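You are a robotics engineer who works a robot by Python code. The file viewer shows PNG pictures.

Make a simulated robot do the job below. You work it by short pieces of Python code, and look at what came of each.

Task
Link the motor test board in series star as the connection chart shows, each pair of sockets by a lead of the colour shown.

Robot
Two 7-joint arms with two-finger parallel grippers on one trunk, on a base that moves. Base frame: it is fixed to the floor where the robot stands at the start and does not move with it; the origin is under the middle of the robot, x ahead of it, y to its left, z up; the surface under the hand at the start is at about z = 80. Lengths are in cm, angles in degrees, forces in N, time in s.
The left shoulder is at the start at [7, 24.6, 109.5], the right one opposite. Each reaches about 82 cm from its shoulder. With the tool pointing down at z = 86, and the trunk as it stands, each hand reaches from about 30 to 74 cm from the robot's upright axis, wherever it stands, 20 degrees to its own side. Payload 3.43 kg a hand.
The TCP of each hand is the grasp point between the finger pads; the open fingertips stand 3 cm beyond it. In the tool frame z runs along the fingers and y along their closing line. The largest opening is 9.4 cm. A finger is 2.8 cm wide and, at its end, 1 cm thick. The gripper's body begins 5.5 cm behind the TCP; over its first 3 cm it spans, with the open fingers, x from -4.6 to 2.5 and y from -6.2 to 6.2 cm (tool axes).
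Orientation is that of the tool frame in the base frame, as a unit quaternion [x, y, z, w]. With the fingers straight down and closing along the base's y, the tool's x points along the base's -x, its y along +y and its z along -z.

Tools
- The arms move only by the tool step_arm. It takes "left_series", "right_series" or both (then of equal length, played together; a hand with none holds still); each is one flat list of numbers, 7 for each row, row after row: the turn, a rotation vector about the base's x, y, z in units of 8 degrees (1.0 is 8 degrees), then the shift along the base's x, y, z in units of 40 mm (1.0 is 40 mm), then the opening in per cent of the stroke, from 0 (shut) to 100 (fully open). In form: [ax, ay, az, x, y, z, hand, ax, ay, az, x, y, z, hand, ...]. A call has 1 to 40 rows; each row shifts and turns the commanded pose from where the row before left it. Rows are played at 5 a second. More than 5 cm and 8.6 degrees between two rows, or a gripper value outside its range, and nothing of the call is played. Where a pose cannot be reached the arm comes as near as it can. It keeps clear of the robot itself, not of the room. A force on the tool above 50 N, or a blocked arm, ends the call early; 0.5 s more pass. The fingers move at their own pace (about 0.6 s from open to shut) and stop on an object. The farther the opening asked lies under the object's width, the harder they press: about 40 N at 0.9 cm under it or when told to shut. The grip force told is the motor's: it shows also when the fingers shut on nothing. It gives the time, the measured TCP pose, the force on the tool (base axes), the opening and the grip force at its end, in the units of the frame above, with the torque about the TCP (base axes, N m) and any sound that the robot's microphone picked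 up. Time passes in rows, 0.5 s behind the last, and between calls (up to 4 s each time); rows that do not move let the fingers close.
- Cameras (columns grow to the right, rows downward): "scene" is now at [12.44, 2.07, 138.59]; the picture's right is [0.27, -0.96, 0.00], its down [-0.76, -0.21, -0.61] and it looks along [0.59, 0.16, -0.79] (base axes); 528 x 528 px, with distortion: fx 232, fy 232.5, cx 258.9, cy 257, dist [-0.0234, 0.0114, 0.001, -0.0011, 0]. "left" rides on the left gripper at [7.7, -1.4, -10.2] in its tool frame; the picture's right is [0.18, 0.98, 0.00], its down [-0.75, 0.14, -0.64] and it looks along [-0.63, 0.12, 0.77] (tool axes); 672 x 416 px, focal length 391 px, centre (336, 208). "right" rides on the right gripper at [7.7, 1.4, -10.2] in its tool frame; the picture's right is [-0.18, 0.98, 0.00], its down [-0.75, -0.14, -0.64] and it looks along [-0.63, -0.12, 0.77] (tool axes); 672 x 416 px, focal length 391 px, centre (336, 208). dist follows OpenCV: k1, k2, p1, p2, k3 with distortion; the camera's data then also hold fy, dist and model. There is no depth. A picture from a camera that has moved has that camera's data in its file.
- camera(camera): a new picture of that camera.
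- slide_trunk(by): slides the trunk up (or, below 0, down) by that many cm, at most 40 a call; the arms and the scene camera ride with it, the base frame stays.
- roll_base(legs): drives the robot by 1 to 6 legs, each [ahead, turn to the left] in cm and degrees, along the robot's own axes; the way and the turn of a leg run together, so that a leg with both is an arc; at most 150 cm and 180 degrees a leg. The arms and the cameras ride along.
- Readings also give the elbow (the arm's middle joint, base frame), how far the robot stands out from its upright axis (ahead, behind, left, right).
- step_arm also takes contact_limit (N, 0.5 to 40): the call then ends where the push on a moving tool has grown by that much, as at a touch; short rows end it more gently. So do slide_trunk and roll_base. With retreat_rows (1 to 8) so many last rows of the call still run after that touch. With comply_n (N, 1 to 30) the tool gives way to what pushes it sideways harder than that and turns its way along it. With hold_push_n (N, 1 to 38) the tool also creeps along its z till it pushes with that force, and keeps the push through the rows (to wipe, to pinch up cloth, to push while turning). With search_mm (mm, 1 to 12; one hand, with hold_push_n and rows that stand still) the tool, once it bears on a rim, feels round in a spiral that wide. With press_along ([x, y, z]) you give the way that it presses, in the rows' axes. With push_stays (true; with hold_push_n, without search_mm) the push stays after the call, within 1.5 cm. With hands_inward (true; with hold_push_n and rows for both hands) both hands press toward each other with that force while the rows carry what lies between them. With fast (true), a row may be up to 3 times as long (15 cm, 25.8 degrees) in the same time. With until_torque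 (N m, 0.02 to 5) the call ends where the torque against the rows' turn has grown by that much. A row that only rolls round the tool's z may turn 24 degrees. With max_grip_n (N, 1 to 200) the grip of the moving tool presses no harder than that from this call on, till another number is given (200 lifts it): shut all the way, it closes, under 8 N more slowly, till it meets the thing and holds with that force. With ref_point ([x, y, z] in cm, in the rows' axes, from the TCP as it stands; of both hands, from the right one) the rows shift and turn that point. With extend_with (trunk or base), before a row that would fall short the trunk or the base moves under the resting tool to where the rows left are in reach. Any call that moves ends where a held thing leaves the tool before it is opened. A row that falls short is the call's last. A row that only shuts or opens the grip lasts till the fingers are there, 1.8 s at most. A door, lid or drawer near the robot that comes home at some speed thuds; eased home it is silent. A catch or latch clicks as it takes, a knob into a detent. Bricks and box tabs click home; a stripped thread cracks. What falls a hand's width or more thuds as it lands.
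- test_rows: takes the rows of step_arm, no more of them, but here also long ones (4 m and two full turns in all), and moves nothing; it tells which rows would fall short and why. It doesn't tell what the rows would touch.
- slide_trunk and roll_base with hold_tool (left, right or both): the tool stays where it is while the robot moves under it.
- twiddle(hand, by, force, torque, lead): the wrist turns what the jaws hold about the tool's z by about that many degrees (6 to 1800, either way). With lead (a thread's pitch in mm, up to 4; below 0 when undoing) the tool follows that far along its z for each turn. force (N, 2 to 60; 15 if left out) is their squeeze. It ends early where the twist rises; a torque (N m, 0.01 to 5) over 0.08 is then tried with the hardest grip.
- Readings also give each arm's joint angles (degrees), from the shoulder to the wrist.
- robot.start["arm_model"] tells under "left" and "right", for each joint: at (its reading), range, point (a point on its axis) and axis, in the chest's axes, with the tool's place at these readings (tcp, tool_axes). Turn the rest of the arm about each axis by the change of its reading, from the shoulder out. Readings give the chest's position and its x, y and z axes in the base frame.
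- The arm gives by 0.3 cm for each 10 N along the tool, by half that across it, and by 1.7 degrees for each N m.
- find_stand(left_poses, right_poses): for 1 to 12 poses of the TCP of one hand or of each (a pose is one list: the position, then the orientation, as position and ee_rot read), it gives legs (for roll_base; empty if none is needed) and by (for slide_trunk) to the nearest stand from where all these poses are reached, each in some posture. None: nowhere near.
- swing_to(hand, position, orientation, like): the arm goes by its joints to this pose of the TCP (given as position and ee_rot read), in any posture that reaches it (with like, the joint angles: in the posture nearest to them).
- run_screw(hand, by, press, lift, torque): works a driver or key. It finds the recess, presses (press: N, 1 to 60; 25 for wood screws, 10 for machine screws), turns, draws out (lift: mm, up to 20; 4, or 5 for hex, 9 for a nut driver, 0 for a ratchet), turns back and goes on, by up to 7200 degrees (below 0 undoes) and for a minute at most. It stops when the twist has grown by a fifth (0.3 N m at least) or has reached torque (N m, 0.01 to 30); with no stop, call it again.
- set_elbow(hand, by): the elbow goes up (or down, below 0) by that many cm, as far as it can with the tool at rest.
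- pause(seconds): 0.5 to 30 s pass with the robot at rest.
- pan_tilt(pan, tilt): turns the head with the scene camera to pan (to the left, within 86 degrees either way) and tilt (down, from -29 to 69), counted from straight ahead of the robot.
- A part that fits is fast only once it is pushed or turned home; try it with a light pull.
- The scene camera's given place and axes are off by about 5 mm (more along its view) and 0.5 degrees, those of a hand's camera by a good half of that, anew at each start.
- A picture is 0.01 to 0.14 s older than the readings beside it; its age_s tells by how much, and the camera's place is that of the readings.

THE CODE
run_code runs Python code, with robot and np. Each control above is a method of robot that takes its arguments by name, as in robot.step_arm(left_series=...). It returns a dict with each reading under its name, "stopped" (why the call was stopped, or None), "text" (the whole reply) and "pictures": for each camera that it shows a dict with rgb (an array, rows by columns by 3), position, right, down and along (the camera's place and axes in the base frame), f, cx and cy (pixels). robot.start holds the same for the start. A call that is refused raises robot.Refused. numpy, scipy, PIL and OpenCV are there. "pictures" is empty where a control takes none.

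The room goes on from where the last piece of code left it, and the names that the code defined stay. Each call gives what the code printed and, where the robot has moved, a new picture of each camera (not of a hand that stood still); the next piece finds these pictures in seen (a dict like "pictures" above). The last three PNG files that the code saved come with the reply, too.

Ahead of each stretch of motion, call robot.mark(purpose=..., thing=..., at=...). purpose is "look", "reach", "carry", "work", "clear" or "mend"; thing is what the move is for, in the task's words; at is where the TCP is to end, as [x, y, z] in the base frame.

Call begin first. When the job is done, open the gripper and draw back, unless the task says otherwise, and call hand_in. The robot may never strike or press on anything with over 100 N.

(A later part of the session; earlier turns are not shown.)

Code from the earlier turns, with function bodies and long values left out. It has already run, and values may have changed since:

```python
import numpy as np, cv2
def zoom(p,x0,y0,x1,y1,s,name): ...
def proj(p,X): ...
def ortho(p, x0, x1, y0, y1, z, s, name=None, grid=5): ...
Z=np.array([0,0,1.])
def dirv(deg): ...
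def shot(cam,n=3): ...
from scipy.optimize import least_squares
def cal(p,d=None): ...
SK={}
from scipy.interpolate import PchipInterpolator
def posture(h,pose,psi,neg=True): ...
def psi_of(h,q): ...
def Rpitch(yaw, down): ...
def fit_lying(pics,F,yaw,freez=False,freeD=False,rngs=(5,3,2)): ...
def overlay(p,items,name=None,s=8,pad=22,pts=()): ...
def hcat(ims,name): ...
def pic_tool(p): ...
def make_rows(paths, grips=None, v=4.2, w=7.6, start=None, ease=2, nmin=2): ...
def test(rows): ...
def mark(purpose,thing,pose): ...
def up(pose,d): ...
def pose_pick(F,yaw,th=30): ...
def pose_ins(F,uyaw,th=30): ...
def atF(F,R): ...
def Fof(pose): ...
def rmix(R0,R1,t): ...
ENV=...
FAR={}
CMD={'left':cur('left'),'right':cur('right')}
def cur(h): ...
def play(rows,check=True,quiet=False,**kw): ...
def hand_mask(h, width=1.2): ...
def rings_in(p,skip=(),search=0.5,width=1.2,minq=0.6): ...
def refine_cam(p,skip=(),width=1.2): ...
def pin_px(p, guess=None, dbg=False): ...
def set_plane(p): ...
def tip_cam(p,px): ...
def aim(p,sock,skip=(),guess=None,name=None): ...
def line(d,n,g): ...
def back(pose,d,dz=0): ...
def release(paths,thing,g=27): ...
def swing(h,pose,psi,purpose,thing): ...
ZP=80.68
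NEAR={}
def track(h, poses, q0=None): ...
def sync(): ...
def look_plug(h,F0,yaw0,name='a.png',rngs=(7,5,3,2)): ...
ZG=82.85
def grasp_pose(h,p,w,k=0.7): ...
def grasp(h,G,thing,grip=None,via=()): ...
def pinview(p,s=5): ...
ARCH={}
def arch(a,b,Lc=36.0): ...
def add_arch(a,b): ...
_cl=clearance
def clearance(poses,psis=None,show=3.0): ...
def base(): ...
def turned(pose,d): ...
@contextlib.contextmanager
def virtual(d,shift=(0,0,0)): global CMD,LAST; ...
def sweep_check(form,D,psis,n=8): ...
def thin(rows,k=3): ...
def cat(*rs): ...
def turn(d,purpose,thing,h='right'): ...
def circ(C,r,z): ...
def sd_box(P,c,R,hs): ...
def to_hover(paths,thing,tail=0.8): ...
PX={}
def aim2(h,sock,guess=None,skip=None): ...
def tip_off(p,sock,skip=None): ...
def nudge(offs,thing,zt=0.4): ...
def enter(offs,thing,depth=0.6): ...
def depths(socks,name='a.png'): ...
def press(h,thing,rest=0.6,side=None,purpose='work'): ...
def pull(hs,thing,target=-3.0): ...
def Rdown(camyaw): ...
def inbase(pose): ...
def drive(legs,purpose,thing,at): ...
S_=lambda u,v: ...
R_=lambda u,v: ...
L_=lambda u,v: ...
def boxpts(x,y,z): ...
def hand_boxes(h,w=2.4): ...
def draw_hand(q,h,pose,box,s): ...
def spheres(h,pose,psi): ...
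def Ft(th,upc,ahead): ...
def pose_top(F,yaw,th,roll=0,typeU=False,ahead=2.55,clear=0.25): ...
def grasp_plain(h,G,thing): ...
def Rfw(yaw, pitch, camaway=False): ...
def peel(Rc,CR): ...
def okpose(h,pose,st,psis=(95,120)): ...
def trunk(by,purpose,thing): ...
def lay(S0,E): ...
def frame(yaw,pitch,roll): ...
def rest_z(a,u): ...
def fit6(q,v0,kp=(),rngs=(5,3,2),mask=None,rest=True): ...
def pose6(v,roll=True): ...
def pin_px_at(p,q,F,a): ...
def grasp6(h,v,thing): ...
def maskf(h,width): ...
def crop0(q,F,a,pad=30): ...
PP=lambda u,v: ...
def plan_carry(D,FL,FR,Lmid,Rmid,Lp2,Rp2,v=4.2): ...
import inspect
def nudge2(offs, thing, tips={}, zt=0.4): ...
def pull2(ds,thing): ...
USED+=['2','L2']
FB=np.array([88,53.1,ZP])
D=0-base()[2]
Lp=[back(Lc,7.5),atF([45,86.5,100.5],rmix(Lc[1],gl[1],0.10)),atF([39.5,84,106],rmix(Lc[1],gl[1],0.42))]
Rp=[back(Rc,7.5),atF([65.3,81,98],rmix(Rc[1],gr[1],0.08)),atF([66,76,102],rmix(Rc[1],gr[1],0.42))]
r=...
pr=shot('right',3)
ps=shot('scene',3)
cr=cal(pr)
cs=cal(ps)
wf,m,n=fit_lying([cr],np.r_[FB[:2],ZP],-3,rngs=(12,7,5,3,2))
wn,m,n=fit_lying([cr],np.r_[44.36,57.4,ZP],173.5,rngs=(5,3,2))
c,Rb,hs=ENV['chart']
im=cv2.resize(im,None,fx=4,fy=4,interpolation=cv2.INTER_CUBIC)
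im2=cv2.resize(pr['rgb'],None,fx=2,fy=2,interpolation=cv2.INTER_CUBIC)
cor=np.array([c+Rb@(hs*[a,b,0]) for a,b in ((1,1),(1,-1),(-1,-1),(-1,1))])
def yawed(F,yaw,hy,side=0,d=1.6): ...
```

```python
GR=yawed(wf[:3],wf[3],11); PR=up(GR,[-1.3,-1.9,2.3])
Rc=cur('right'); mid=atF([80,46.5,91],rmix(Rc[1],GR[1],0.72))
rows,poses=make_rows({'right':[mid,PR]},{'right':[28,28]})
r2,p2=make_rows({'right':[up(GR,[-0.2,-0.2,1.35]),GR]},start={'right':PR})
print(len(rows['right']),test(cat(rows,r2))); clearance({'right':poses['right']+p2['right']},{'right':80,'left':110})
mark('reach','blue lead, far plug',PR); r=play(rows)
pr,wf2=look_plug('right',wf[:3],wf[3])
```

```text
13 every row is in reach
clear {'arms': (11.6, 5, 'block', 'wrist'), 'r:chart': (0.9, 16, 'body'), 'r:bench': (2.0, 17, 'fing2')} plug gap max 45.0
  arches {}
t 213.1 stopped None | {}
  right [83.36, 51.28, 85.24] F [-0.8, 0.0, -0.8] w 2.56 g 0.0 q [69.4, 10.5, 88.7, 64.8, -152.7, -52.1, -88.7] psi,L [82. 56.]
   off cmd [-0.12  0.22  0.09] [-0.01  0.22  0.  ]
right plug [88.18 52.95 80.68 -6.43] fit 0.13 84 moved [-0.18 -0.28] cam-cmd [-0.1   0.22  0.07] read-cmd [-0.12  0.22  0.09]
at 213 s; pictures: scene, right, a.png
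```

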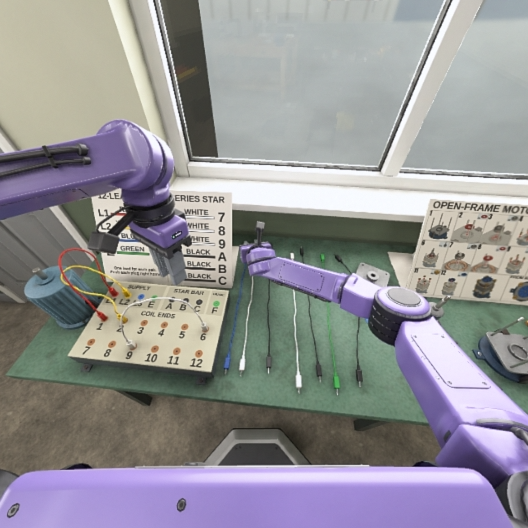

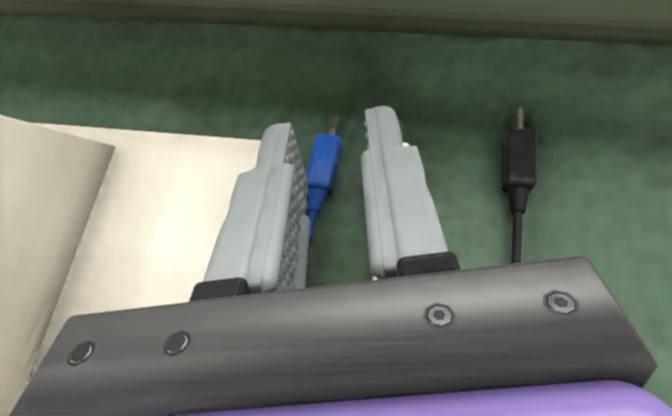

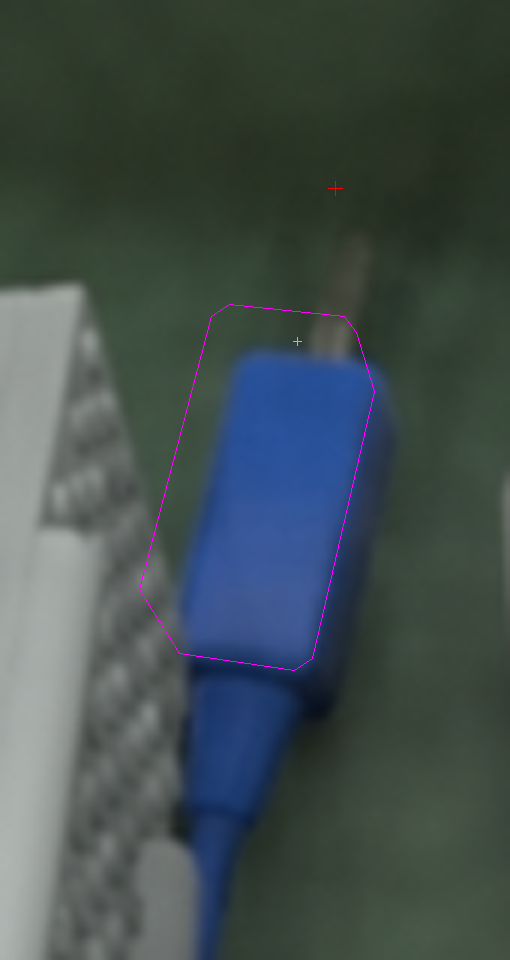

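```python
cr=cal(pr); w,m,n=fit_lying([cr],np.r_[87.8,52.7,ZP],-4,rngs=(7,5,3,2)); print(w[:4].round(2),m,n)
wb,m,n=fit_lying([cr],np.r_[88,44.2,ZP],-1,rngs=(12,7,5,3,2)); print('black1 far',wb[:4].round(2),m,n)
hcat([overlay(cr,[(w[:3],dirv(w[3]),Z)],s=6,pad=30),overlay(cr,[(wb[:3],dirv(wb[3]),Z)],s=6,pad=30)],'a.png')
```

```text
[87.77 52.71 80.68 -5.75] 0.24116208509336712 128
black1 far [88.16 44.38 80.68 -1.43] 0.41303301105739465 129
at 213 s; pictures: a.png
```

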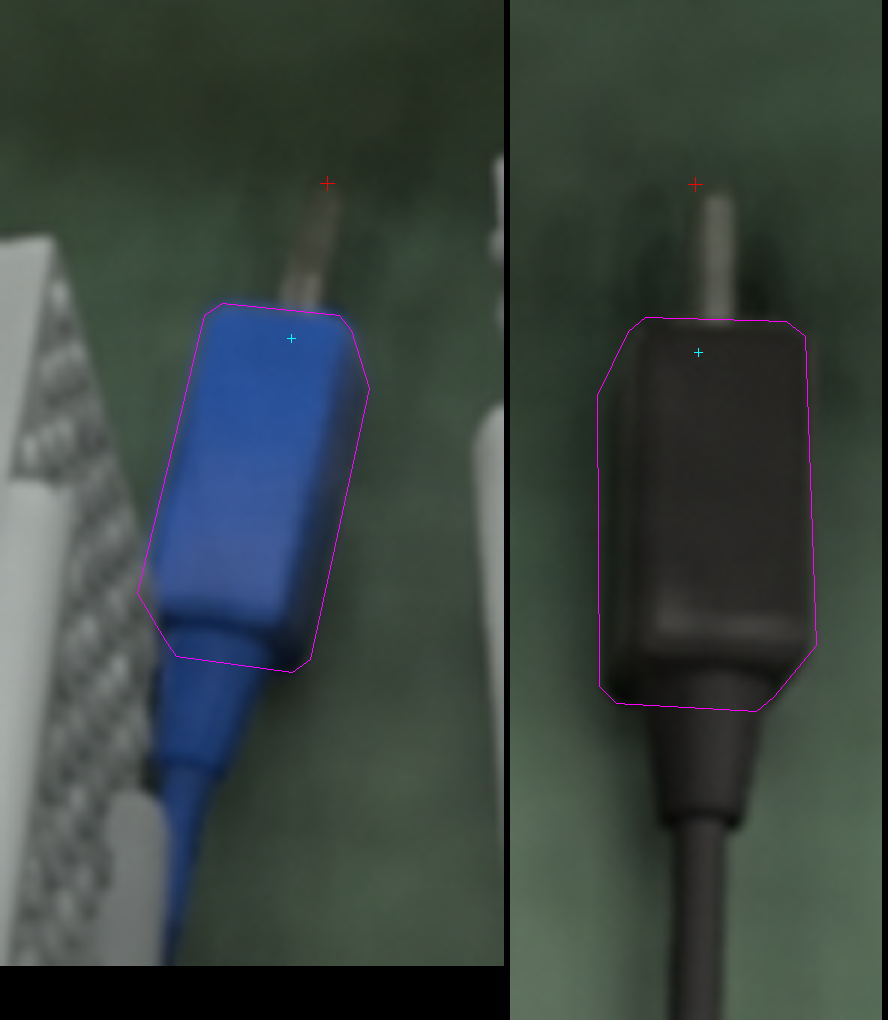

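```python
FAR['b1']=wb
Fc=w[:3]-0.7*(pic_tool(pr)[0]-CMD['right'][0])
GR=yawed(Fc,-5.3,6.5,side=0.12); via=up(GR,[-0.15,-0.1,1.4])
_,p2=make_rows({'right':[via,GR]},v=0.7); clearance(p2,{'right':80,'left':110})
pr=grasp('right',GR,'blue lead, far plug',26,via=[via])
print(pin_px(pr)); hcat([pinview(pr,6)],'a.png')
```

```text
clear {'arms': (19.2, 3, 'finger', 'wrist'), 'r:chart': (0.3, 3, 'body'), 'r:bench': (2.0, 7, 'fing2')} plug gap max 44.8
  arches {}
t 214.9 stopped None | {}
  right [84.11, 52.83, 82.86] F [0.7, -0.1, 0.6] w 1.08 g 40.0 q [71.7, 2.0, 79.6, 53.2, -151.6, -51.1, -79.1] psi,L [91. 58.]
   off cmd [-0.11  0.24  0.01] [0.19 0.31 0.24]
   z cmd/read/cam 82.85 82.86 82.92
(array([339.088621  , 116.45566353]), np.float32(4.647843))
at 215 s; pictures: scene, right, a.png
```

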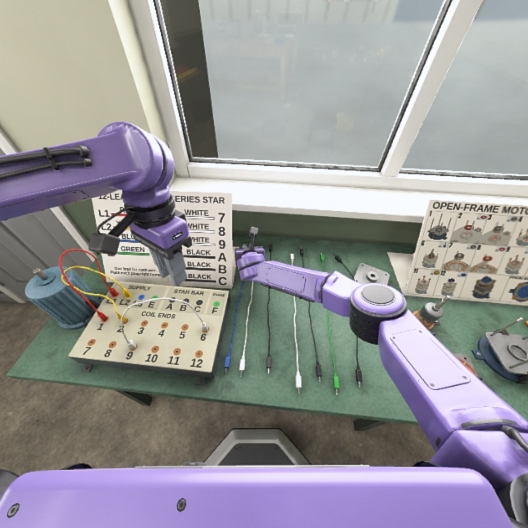

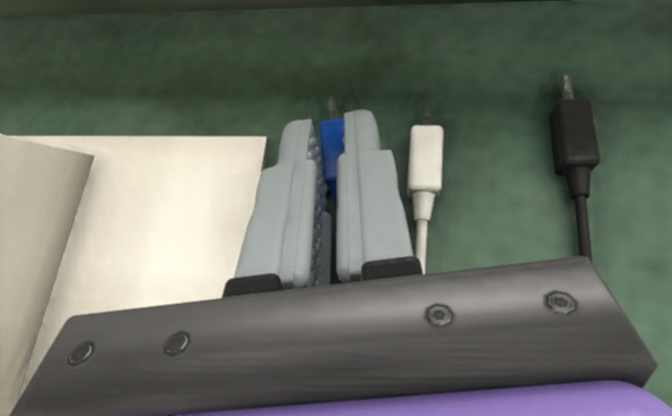

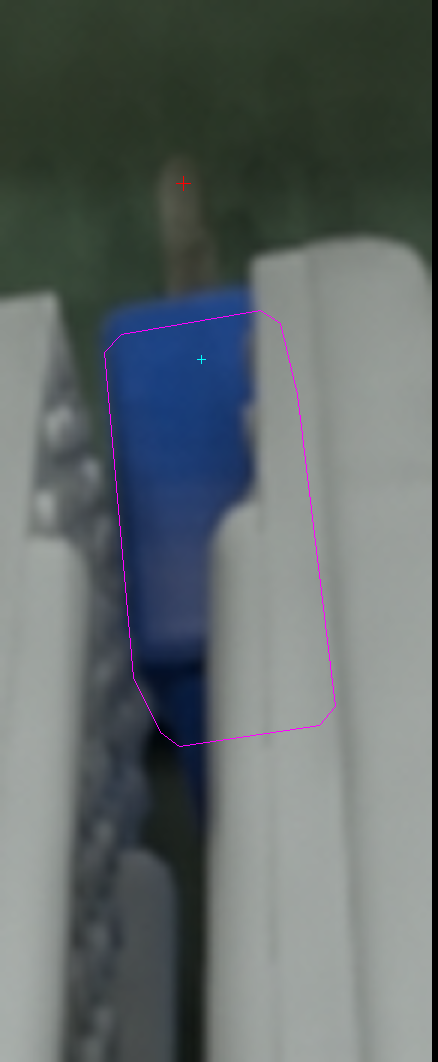

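```python
cr=cal(pr); ww,m,n=fit_lying([cr],np.r_[87.6,49.8,ZP],-2,rngs=(12,7,5,3,2)); print('white1 far',ww[:4].round(2),m,n); FAR['w1']=ww
Lc,Rc=cur('left'),cur('right'); print(Fof(Lc),Fof(Rc))
Rp=[atF([87.3,50.3,82.6],Rpitch(9,30)),atF([85,44.5,87.5],Rpitch(14,31)),atF([81.8,38.2,87],Rpitch(20,33)),atF([80.6,36.3,84.3],Rpitch(22,33))]
AL=atF([48.2,55.6,86.5],Rpitch(154,32))
Lp=[atF([52.5,65,106],rmix(Lc[1],AL[1],0.12)),atF([50,59,104],rmix(Lc[1],AL[1],0.45)),atF([48.3,56,95],rmix(Lc[1],AL[1],0.85)),AL]
rows,poses=make_rows({'left':Lp,'right':Rp},v=3.6)
GL=yawed([47,56.5,ZP],165,153); r2,p2=make_rows({'left':[GL],'right':[Rp[-1]]},start={'left':AL,'right':Rp[-1]})
print(len(rows['left']),test(cat(rows,r2)))
P={h:poses[h]+p2[h] for h in poses}
for ps_ in (100,115,130): clearance(P,{'left':ps_,'right':90})
for q,e in track('left',P['left'])[::3]: print(q.round(0),round(e,2),np.round(psi_of('left',q)))
```

```text
white1 far [87.51 49.71 80.68 -5.34] 0.07668613680078529 159
[ 53.12809247  65.60475174 105.99952621] [87.81894718 53.00022525 80.6808657 ]
11 every row is in reach
clear {'arms': (5.4, 14, 'wrist', 'body'), 'r:bench': (2.0, 0, 'fing2'), 'r:chart': (0.9, 0, 'body'), 'l:board': (1.1, 15, 'fing2'), 'l:bench': (2.0, 15, 'fing2')} plug gap max 44.8
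  arches {'l:9-6': (-2.9, 15, 'fore')}
clear {'arms': (5.4, 14, 'wrist', 'body'), 'r:bench': (2.0, 0, 'fing2'), 'r:chart': (0.9, 0, 'body'), 'l:board': (1.1, 15, 'fing2'), 'l:bench': (2.0, 15, 'fing2')} plug gap max 44.8
  arches {'l:9-6': (-0.5, 15, 'fore')}
clear {'arms': (5.4, 14, 'wrist', 'body'), 'r:bench': (2.0, 0, 'fing2'), 'r:chart': (0.9, 0, 'body'), 'l:board': (1.1, 15, 'fing2'), 'l:bench': (2.0, 15, 'fing2')} plug gap max 44.8
  arches {'l:9-6': (1.9, 15, 'fore')}
[ 132.   46.   70.  112.  -17. -115.   63.] 0.0 [110.  40.]
[ 132.   32.   65.  102.   -2. -122.   70.] 0.0 [120.  44.]
[ 123.    9.   56.   87.   16. -130.   77.] 0.0 [131.  49.]
[ 107.   -3.   48.   72.   23. -136.   79.] 0.0 [135.  54.]
[ 100.   -6.   45.   66.   22. -137.   78.] 0.0 [135.  56.]
[  91.   -7.   43.   61.   15. -134.   74.] 0.0 [132.  57.]
at 215 s; pictures: scene
```

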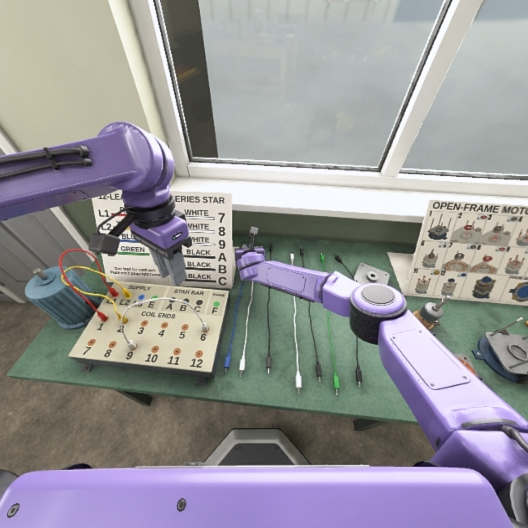

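```python
mark('reach','blue lead, near plug',AL); r=play(rows)
pl=shot('left'); ps=shot('scene'); ortho(cal(ps),36,94,24,70,80.3,16,'a.png',5); ortho(cal(pl),40,60,48,64,80.7,45,'b.png',1)
```

```text
t 217.6 stopped None | {}
  left [51.67, 54.5, 88.8] F [-0.7, -0.3, -0.7] w 2.57 g 0.1 q [100.5, -5.4, 45.0, 66.2, 21.8, -136.6, 77.5] psi,L [135.  56.]
  right [77.24, 35.1, 86.65] F [0.3, 0.5, -0.4] w 1.08 g 40.6 q [81.8, 46.1, 73.5, 96.4, -150.2, -33.9, -96.8] psi,L [99. 46.]
   off cmd [0.28 0.45 0.01] [0.05 0.06 0.08]
   off cmd [-0.11  0.11 -0.01] [-0.1   0.14 -0.12]
at 218 s; pictures: scene, right, left, a.png, b.png
```

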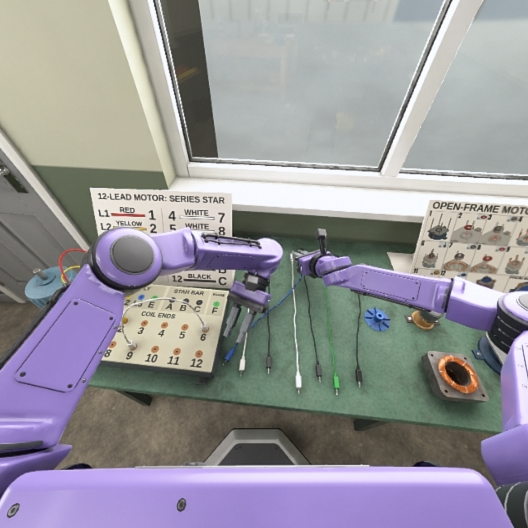

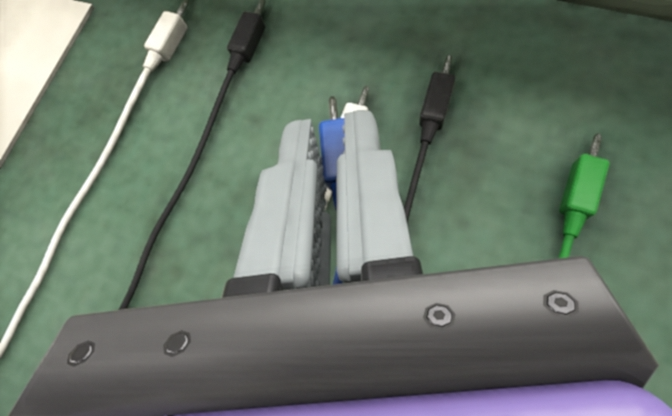

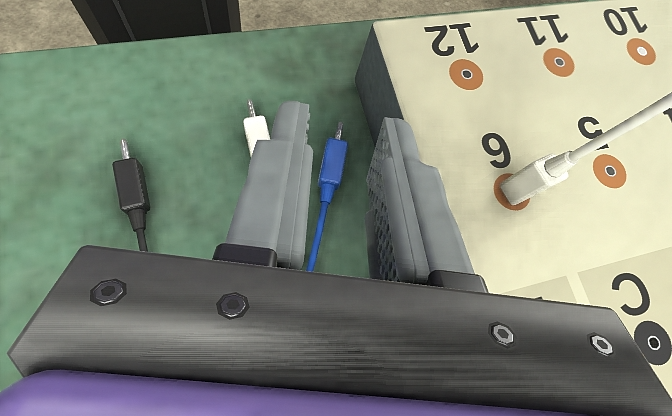

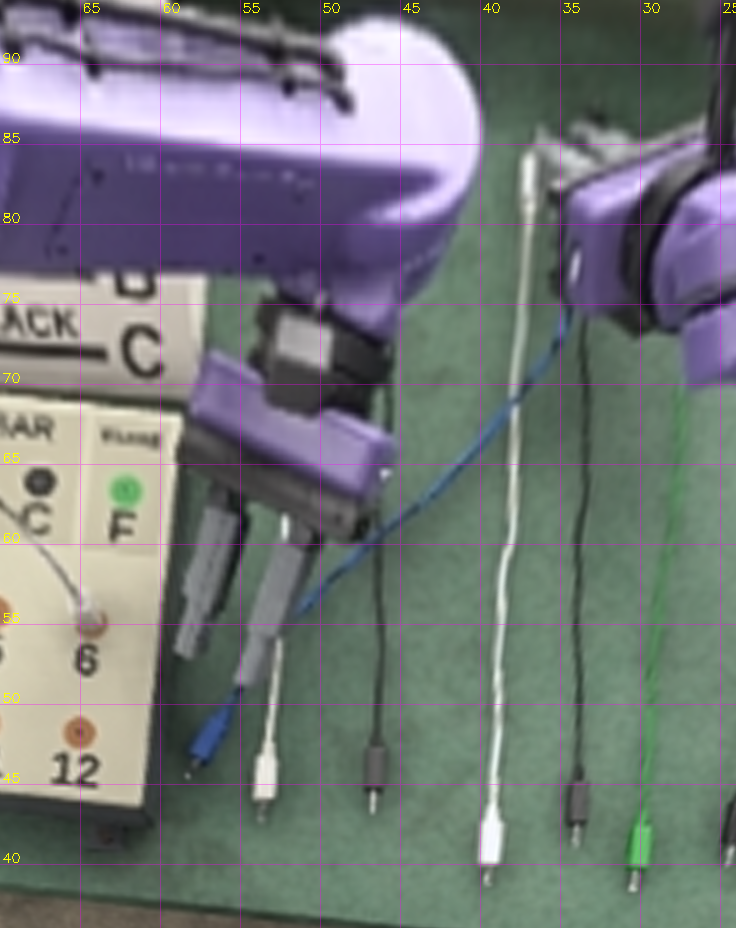

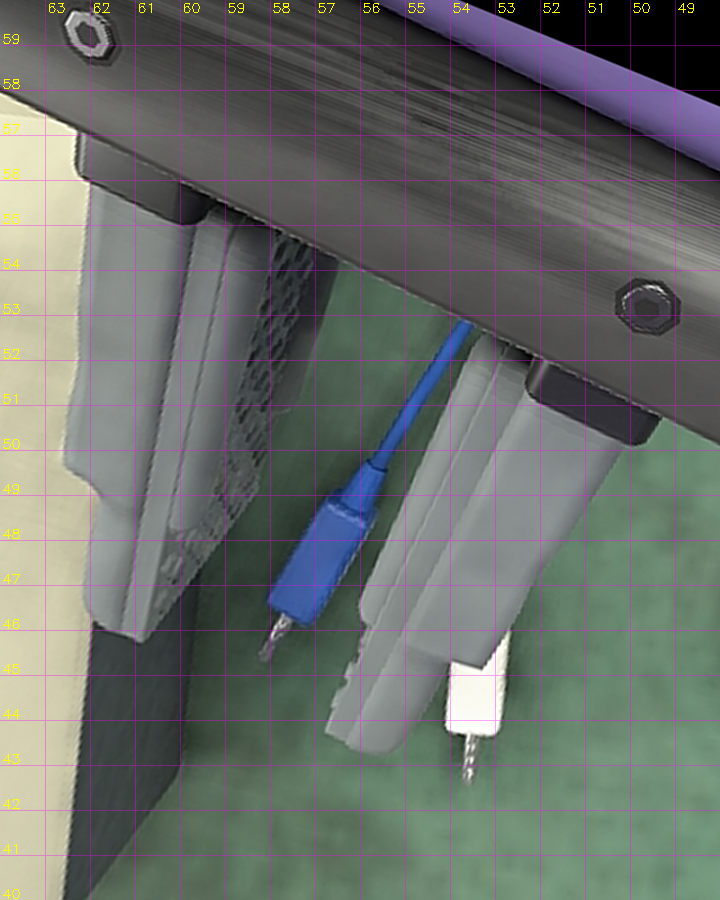

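```python
cl=cal(pl); w,m,n=fit_lying([cl],np.r_[46.6,57.45,ZP],148,rngs=(7,5,3,2)); print(w[:4].round(2),m,n)
w1,m,n=fit_lying([cl],np.r_[43.97,53.6,ZP],175,rngs=(5,3,2)); print('w1',w1[:4].round(2),m,n)
b1,m,n=fit_lying([cl],np.r_[44.57,46.7,ZP],177,rngs=(5,3,2)); print('b1',b1[:4].round(2),m,n)
hcat([overlay(cl,[(w[:3],dirv(w[3]),Z)],s=8,pad=25),overlay(cl,[(b1[:3],dirv(b1[3]),Z)],s=8,pad=25)],'a.png')
```

```text
[ 46.56  57.46  80.68 149.04] 0.2823885931280783 95
w1 [ 43.97  53.49  80.68 174.22] 0.1818478218808881 79
b1 [ 44.58  46.67  80.68 176.86] 0.3414277224206099 123
at 218 s; pictures: a.png
```

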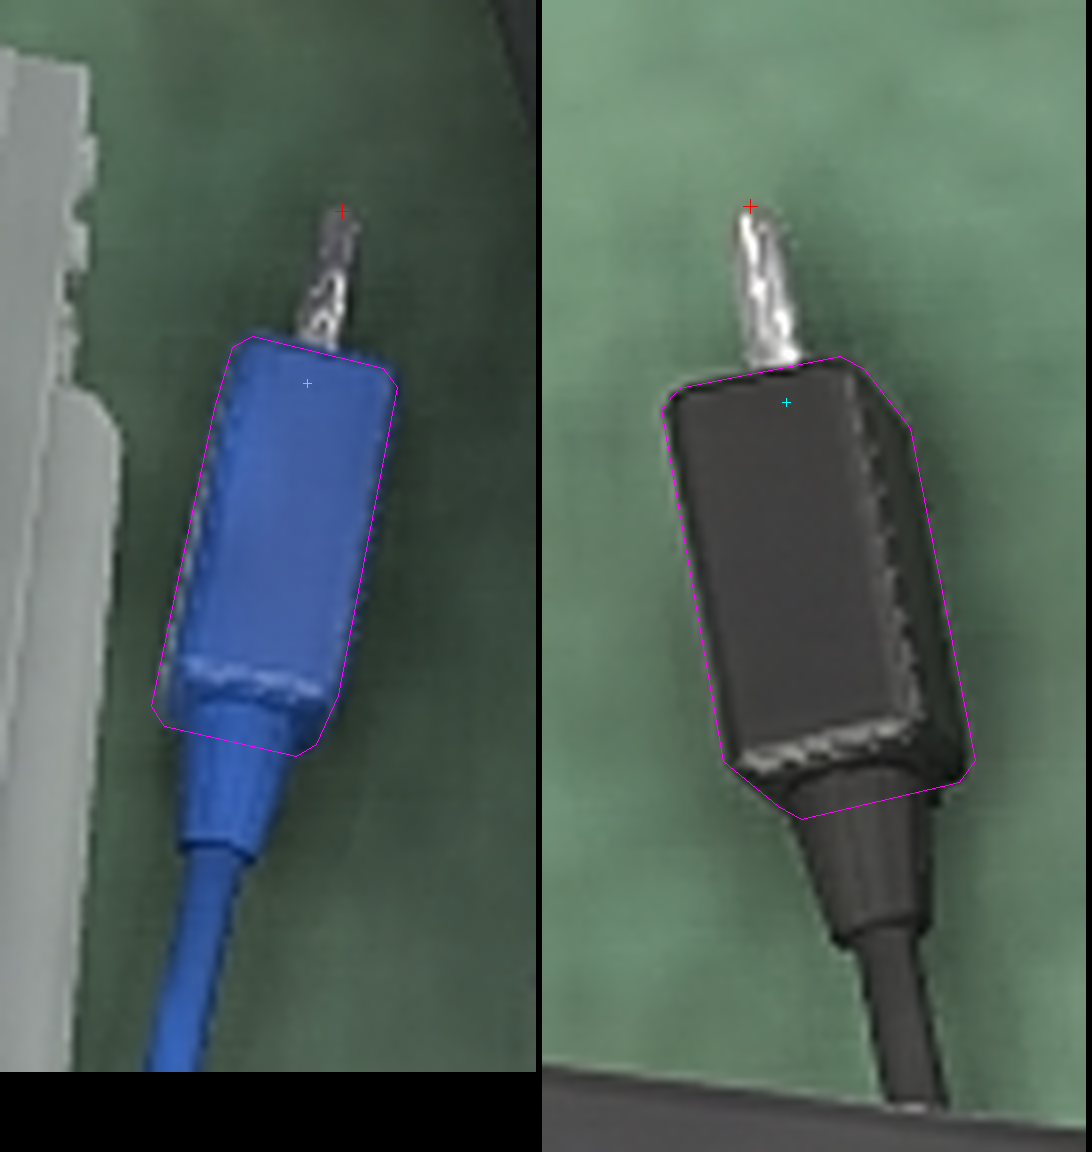

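```python
NEAR['w1']=w1; NEAR['b1']=b1
GL=grasp_pose('left',pl,w); PL=up(GL,[0.3,-0.3,1.7])
rows,poses=make_rows({'left':[PL]},{'left':[24]},v=3); _,p2=make_rows({'left':[GL]},start={'left':PL})
clearance({'left':poses['left']+p2['left']},{'left':133,'right':99})
mark('reach','blue lead, near plug',GL); r=play(rows)
pl,w=look_plug('left',w[:3],w[3])
```

```text
clear {'arms': (5.1, 5, 'wrist', 'body'), 'l:board': (1.1, 7, 'fing2'), 'l:bench': (2.0, 7, 'fing2')} plug gap max 40.2
  arches {}
t 219.2 stopped None | {}
  left [49.93, 55.1, 84.54] F [0.4, -0.4, 0.2] w 2.28 g 0.1 q [95.1, -6.8, 44.4, 65.7, 15.7, -135.2, 74.7] psi,L [133.  56.]
   off cmd [ 0.06  0.03 -0.01] [ 0.18 -0.16  0.02]
left plug [ 46.48  57.36  80.68 149.23] fit 0.25 134 moved [-0.07 -0.1 ] cam-cmd [ 0.01 -0.12  0.03] read-cmd [ 0.06  0.03 -0.01]
at 219 s; pictures: scene, left, a.png
```

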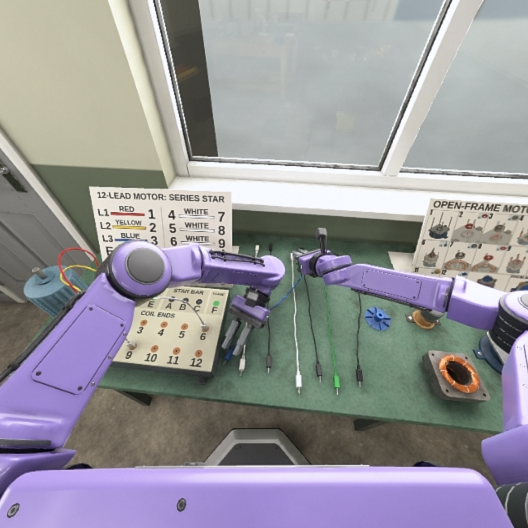

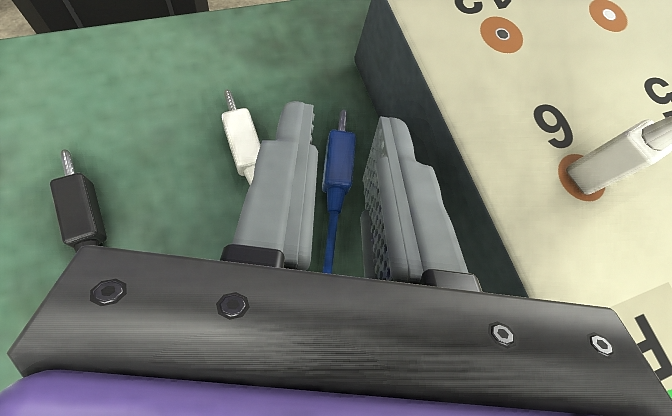

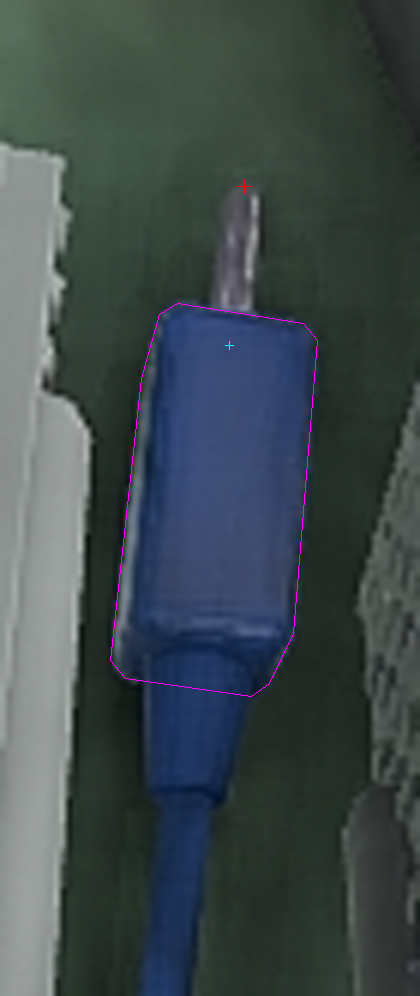

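```python
GL=grasp_pose('left',pl,w)
pl=grasp('left',GL,'blue lead, near plug',24)
print(pin_px(pl)); hcat([pinview(pl,6)],'a.png')
# options at socket 3 and L3
def arch_pts(name,pts):
    pts=np.array(pts,float); t=np.r_[0,np.cumsum(np.linalg.norm(np.diff(pts,axis=0),axis=1))]; ARCH[name]=PchipInterpolator(t,pts)(np.linspace(0,t[-1],40))
with virtual(30-base()[2]):
    for u in (120,135,150,165):
        P=pose_ins(SK['3'],u); print(u,okpose('left',P,(12.7,50.1,30,4)) if 0 else '',[None if posture('left',P,s) is None else posture('left',P,s).round(0).tolist() for s in (110,)]); clearance({'left':[P],'right':[pose_ins(SK['L3'],-68)]},{'left':110,'right':80})
```

```text
t 221.1 stopped None | {}
  left [49.69, 55.38, 82.87] F [0.2, -0.1, 0.3] w 1.1 g 39.7 q [93.0, -6.8, 43.7, 64.8, 13.1, -133.3, 72.9] psi,L [132.  56.]
   off cmd [ 0.1  -0.21  0.02] [ 0.17 -0.06 -0.  ]
   z cmd/read/cam 82.85 82.87 82.97
(array([334.78317007, 111.89327966]), np.float32(5.4139156))
120  [[102.0, 39.0, 62.0, 98.0, -46.0, -53.0, -33.0]]
clear {'arms': (4.7, 0, 'fing2', 'fing2'), 'l:plug9': (1.2, 0, 'fing2'), 'l:plug2': (0.3, 0, 'fing2')} plug gap max 8.9
  arches {'l:9-6': (0.3, 0, 'body'), 'l:1-L1': (1.1, 0, 'body'), 'l:2-L2': (-1.0, 0, 'body')}
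135  [[104.0, 41.0, 61.0, 106.0, -61.0, -46.0, -10.0]]
clear {'arms': (5.5, 0, 'fing2', 'fing2'), 'l:plug9': (1.1, 0, 'fing2'), 'l:plug2': (0.4, 0, 'fing2')} plug gap max 8.9
  arches {'l:9-6': (-0.4, 0, 'body'), 'l:2-L2': (-0.6, 0, 'body')}
150  [[105.0, 42.0, 60.0, 111.0, -80.0, -44.0, 20.0]]
clear {'arms': (6.2, 0, 'finger', 'fing2'), 'l:plug9': (1.2, 0, 'fing2'), 'l:plug2': (0.9, 0, 'fing2')} plug gap max 8.9
  arches {'l:9-6': (-1.4, 0, 'body'), 'l:2-L2': (0.5, 0, 'body')}
165  [[106.0, 40.0, 60.0, 116.0, -94.0, -48.0, 51.0]]
clear {'arms': (6.4, 0, 'finger', 'fing2'), 'l:plug9': (1.4, 0, 'finger'), 'l:plug2': (1.6, 0, 'fing2')} plug gap max 8.9
  arches {'l:9-6': (-1.6, 0, 'body'), 'l:2-L2': (1.8, 0, 'body')}
at 221 s; pictures: scene, left, a.png
```

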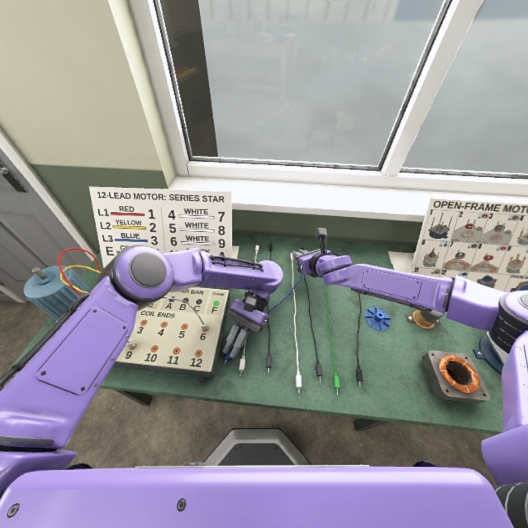

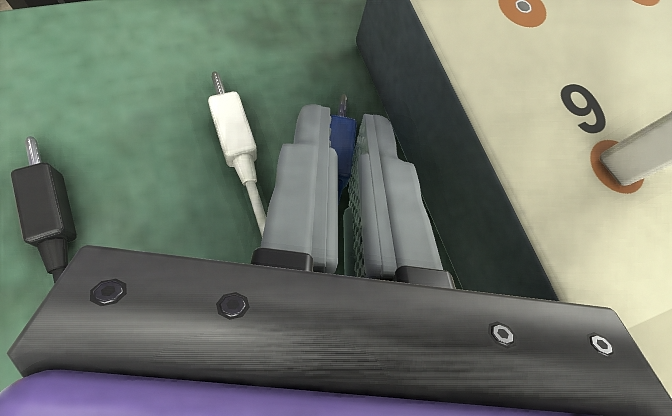

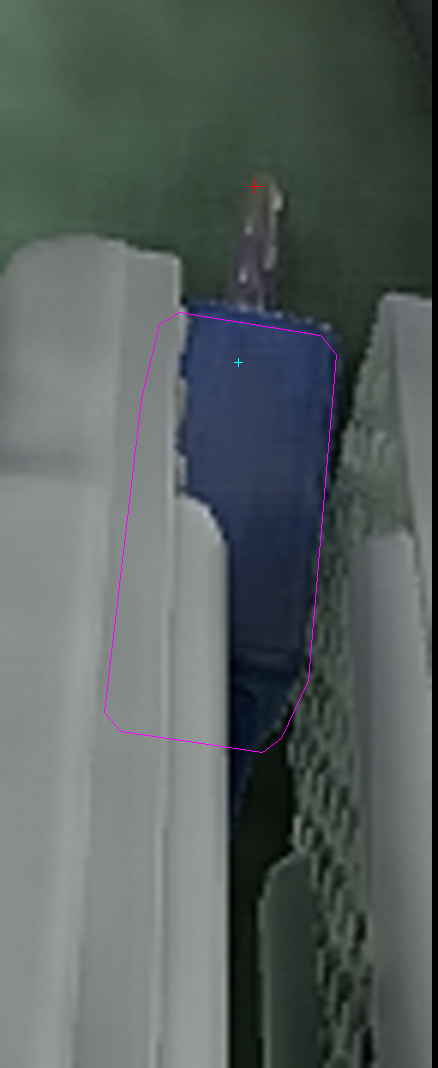

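```python
arch_pts('2-L2',[SK['2']+[0,0,3.8],[55.2,85.5,91],[55.6,88,94],[56,93,96.5],[58.5,97,99],[62,94,99.5],[63,89.5,95],[63.2,87.4,91],SK['L2']+[0,0,3.8]])
uL,uR=134,-70
FL=pose_ins([51.5,83,105.5],uL); FR=pose_ins([62,74.5,105.5],uR)
HL=pose_ins(SK['3']+[0,0,2.4],uL); HR=pose_ins(SK['L3']+[0,0,2.45],uR)
Lp2=[up(HL,[-0.6,1.2,9]),HL]; Rp2=[up(HR,[0,-2.5,9]),HR]
D=30-base()[2]
rows,fr=plan_carry(D,FL,FR,[([47,56.6,83.5],0.04),([50,54.5,91.5],0.38),([56.5,55.5,100.5],0.78)],[([79.5,36.5,86.5],0.05),([75.5,38,92],0.36),([71,42,100],0.76)],Lp2,Rp2)
```

```text
formation [ 62.8  58.8 105.5] [ 67.6  46.1 105.5] 21
every row is in reach
clear {'arms': (3.4, 5, 'wrist', 'wrist'), 'l:bench': (2.0, 0, 'fing2'), 'l:board': (0.9, 0, 'fing2')} plug gap max 40.3
  arches {}
sweep {}
left [102.  52.  96. 106. -42. -88.   5.] -> [ 81.  46.  87. 105. -71. -64.  -3.] 0.0 [90. 43.] [ 16. 102. 110.]
right [109.  37.  84.  90. -37. -82.  -5.] -> [ 88.  20.  79.  72. -54. -62. -19.] 0.0 [98. 54.] [ 59.  40. 112.]
clear {'arms': (5.4, 8, 'fing2', 'fing2'), 'l:plug9': (1.1, 8, 'fing2'), 'l:plug2': (0.4, 8, 'fing2')} plug gap max 13.5
  arches {'l:9-6': (-0.7, 7, 'body'), 'l:2-L2': (1.0, 8, 'fing2')}
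at 221 s; pictures: scene
```

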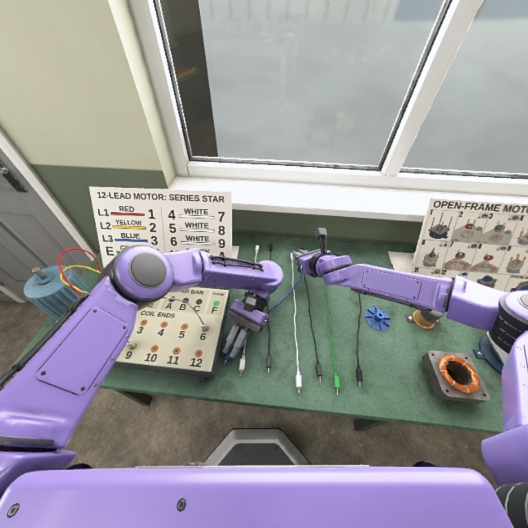

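```python
mark('carry','blue lead to sockets 3 and L3',fr); r=play(rows)
if r and not r['stopped']:
    r=turn(D,'carry','blue lead to sockets 3 and L3')
    ps=shot('scene',2); zoom(ps,150,130,350,380,4,'a.png')
```

```text
t 225.9 stopped None | {}
  left [62.24, 60.88, 109.3] F [0.2, -1.0, -0.1] w 1.1 g 40.1 q [101.8, 52.4, 96.2, 106.9, -42.4, -88.3, 6.0] psi,L [88. 42.]
  right [67.32, 44.06, 109.18] F [-0.6, 0.5, 0.1] w 1.08 g 40.0 q [109.7, 37.4, 83.6, 90.4, -37.1, -81.2, -5.5] psi,L [98. 48.]
   off cmd [-0.09  0.01  0.18] [-0.03 -0.17  0.33]
   off cmd [0.15 0.09 0.06] [ 0.29 -0.14 -0.37]
turn None [12.86 49.94 30.4 ] {'left': array([-0.01, -0.03,  0.08]), 'right': array([ 0.04, -0.09,  0.  ])}
at 228 s; pictures: scene, right, left, a.png
```

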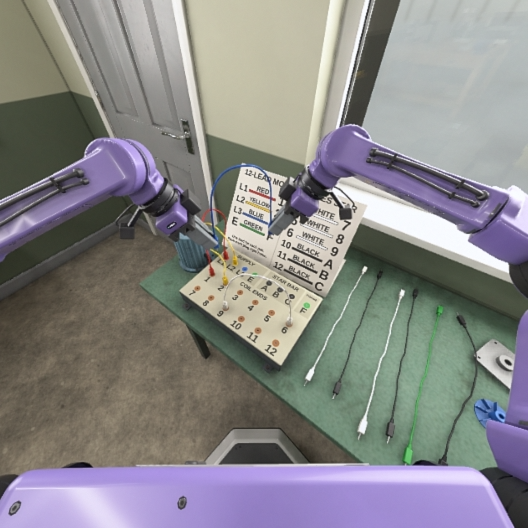

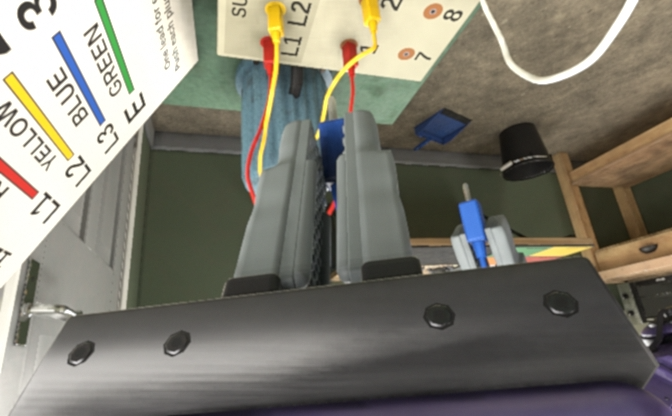

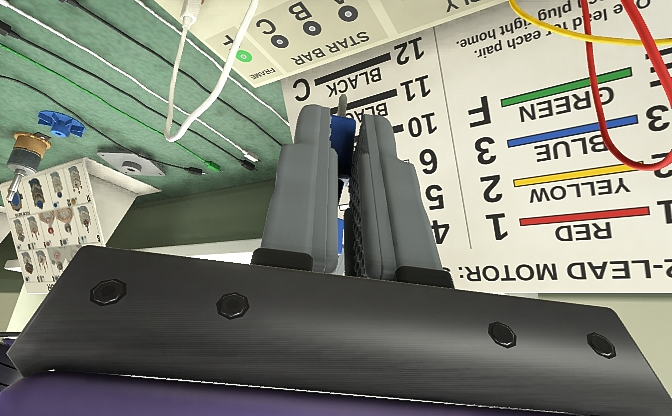

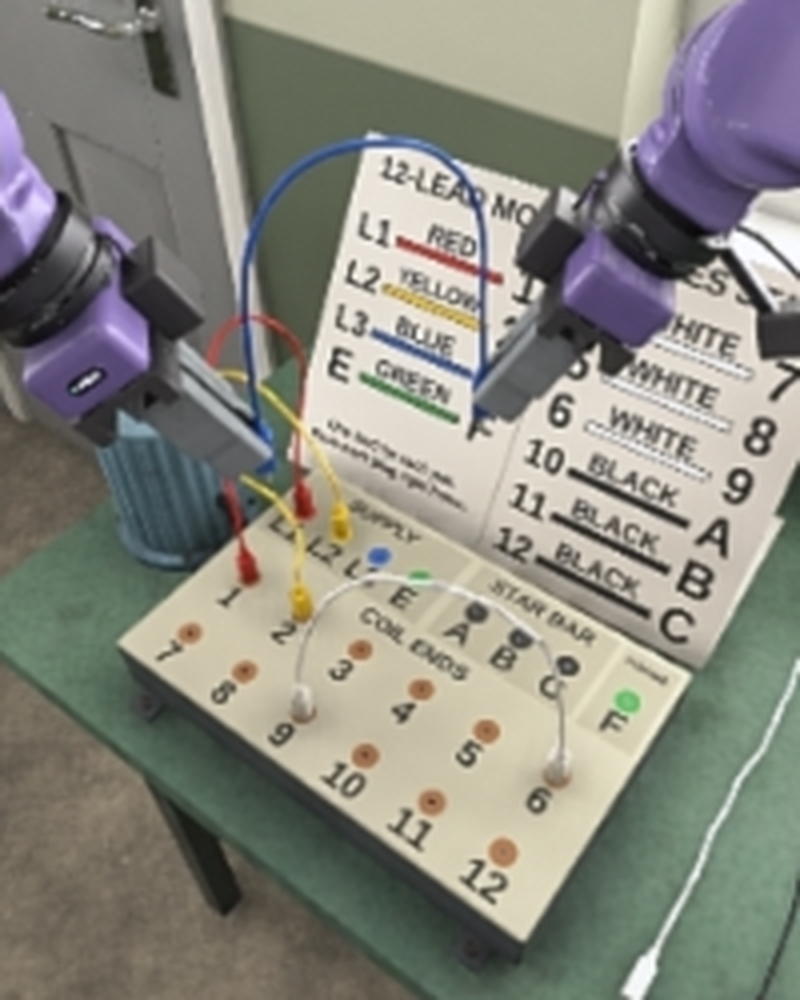

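```python
from scipy.interpolate import BSpline
def fit_arch(a,b,obs,init=None,nc=7,L=36.0):
    A=SK[a]+[0,0,3.65]; B_=SK[b]+[0,0,3.65]; P0=ARCH.get(a+'-'+b,arch(a,b)) if init is None else init
    n=nc+4; kn=np.r_[[0]*3,np.linspace(0,1,n-2),[1]*3]; t=np.linspace(0,1,120); M=BSpline.design_matrix(t,kn,3).toarray()
    def curve(x): return M@np.vstack([A,A+Z*L/(n-3)/3,x.reshape(-1,3),B_+Z*L/(n-3)/3,B_])
    x0=np.array([P0[int(round(s*(len(P0)-1)))] for s in np.linspace(0,1,nc+2)[1:-1]]).ravel()
    def res(x):
        C=curve(x); o=[]
        for q,px in obs:
            U=proj(q,C); d=U[1:]-U[:-1]; px=np.array(px,float); s=np.clip((((px[:,None]-U[None,:-1])*d).sum(-1))/((d*d).sum(-1)+1e-9),0,1)
            o.append(np.linalg.norm(px[:,None]-U[None,:-1]-s[...,None]*d,axis=2).min(1)*(300/q['f'])/1.5)
        sl=np.linalg.norm(np.diff(C,axis=0),axis=1); o.append((sl-L/119)*12); o.append(np.diff(C,2,axis=0).ravel()*10)
        return np.concatenate(o)
    f=least_squares(res,x0,loss='soft_l1'); C=curve(f.x); k=sum(len(p) for _,p in obs)
    print(a,b,'res',np.abs(f.fun[:k]).mean().round(2),'len',np.linalg.norm(np.diff(C,axis=0),axis=1).sum().round(1)); print(C[::12].round(1).tolist()); ARCH[a+'-'+b]=C[::2]; return C
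cs=cal(ps); cl=cal(shot('left',1)); cr=cal(shot('right',1))
zs=lambda P,x0,y0,s:(np.array(P,float)+.5)/s-.5+[x0,y0]
fit_arch('9','6',[(cs,zs([(303,670),(305,640),(318,606),(345,586),(380,576),(420,580),(460,590),(505,615),(545,660),(563,700),(563,745)],150,130,4)),(cr,[(484,5),(492,30),(508,60),(530,78),(560,77),(590,58),(615,30),(632,3)]),(cl,[(185,30),(176,70),(170,110),(170,135),(178,136),(195,115),(215,92),(232,55),(247,15)])])
fit_arch('2','L2',[(cs,zs([(300,570),(298,535),(275,500),(245,480),(222,372),(250,378),(285,408),(320,450),(338,485)],150,130,4)),(cr,[(375,40),(355,60),(333,82),(320,130),(276,50),(270,100),(261,170)]),(cl,[(550,5),(565,28),(600,39),(660,42)])])
fit_arch('1','L1',[(cs,zs([(243,540),(232,490),(210,360),(228,328),(255,317),(285,330),(303,370),(304,450)],150,130,4)),(cr,[(352,100),(331,210),(262,115),(250,155),(252,195)]),(cl,[(589,10),(595,80),(606,140),(635,162),(665,164),(632,10),(650,50),(670,90)])])
_,p2=make_rows({'left':Lp2+[up(HL,[0,0,-2.4])],'right':Rp2+[up(HR,[0,0,-2.4])]}); clearance(p2)
```

```text
9 6 res 0.31 len 36.7
[[48.3, 80.4, 88.8], [48.8, 80.0, 92.4], [49.1, 79.2, 96.1], [49.5, 77.7, 99.4], [50.3, 75.0, 101.8], [50.9, 71.6, 102.8], [51.9, 68.2, 101.9], [52.5, 65.9, 99.1], [52.9, 64.3, 95.8], [53.0, 63.4, 92.2]]
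2 L2 res 0.78 len 35.9
[[55.2, 85.3, 88.8], [57.1, 86.4, 91.4], [58.9, 89.4, 92.1], [59.0, 93.0, 92.6], [58.9, 96.3, 94.3], [60.7, 98.3, 96.5], [63.9, 97.4, 97.0], [64.8, 94.2, 96.2], [64.3, 91.1, 94.3], [63.6, 88.6, 91.7]]
1 L1 res 1.63 len 37.6
[[55.8, 90.9, 88.8], [56.4, 91.2, 92.6], [57.4, 91.7, 96.3], [58.2, 91.5, 100.1], [59.7, 91.5, 103.5], [62.8, 92.9, 104.7], [65.0, 94.5, 102.3], [65.9, 94.5, 98.7], [65.5, 94.0, 95.0], [64.3, 92.7, 91.7]]
clear {'arms': (5.4, 8, 'fing2', 'fing2'), 'l:plug9': (1.1, 8, 'fing2'), 'l:plug2': (0.4, 8, 'fing2')} plug gap max 13.6
  arches {'l:9-6': (-0.7, 8, 'body'), 'l:2-L2': (1.0, 8, 'fing2')}
at 228 s; pictures: none, as the robot has not moved
```

```python
HL=pose_ins(SK['3']+[0,0,2.4],131); Lp2=[up(HL,[-0.2,1.3,9]),HL]
def hover_look(socks):
    global pl,pr
    pl=shot('left'); pr=shot('right'); o={}; ims=[]
    for h,p in (('left',pl),('right',pr)):
        if h in socks: PX[h]=pin_px(p)[0]; o[h],i=aim(p,socks[h],USED); ims.append(i)
    hcat(ims,'a.png'); return o
r=to_hover({'left':Lp2,'right':Rp2},'blue lead to sockets 3 and L3')
O=hover_look({'left':'3','right':'L3'})
```

```text
t 231.0 stopped None | {}
  left [53.07, 81.23, 91.3] F [-0.1, -1.3, -0.6] w 1.08 g 40.4 q [83.3, 45.8, 89.2, 104.8, -65.7, -67.6, -5.3] psi,L [89. 43.]
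  right [63.45, 81.21, 91.24] F [-0.1, -0.8, 0.1] w 1.07 g 40.0 q [90.5, 20.4, 79.8, 72.6, -52.7, -64.1, -16.8] psi,L [98. 54.]
   off cmd [-0.13 -0.18  0.1 ] [-0.21 -0.12 -0.22]
   off cmd [-0.1  -0.04 -0.01] [-0.13 -0.14 -0.4 ]
left 3 rings ['11', '12', '3', '4', '5', 'L3', 'F'] e [-0.12 -0.06  0.07  0.01 -0.01 -0.01] px [342.8  98.1] 8.0 tip-socket [-0.08 -0.29  1.06] axis [ 0.005 -0.006 -1.   ]
right L3 rings ['7', '3', 'L3'] e [ 0.14 -0.07 -0.2   0.05  0.03 -0.01] px [331.3 101. ] 7.5 tip-socket [ 0.01 -0.1   0.79] axis [ 0.002 -0.005 -1.   ]
at 231 s; pictures: scene, right, left, a.png
```

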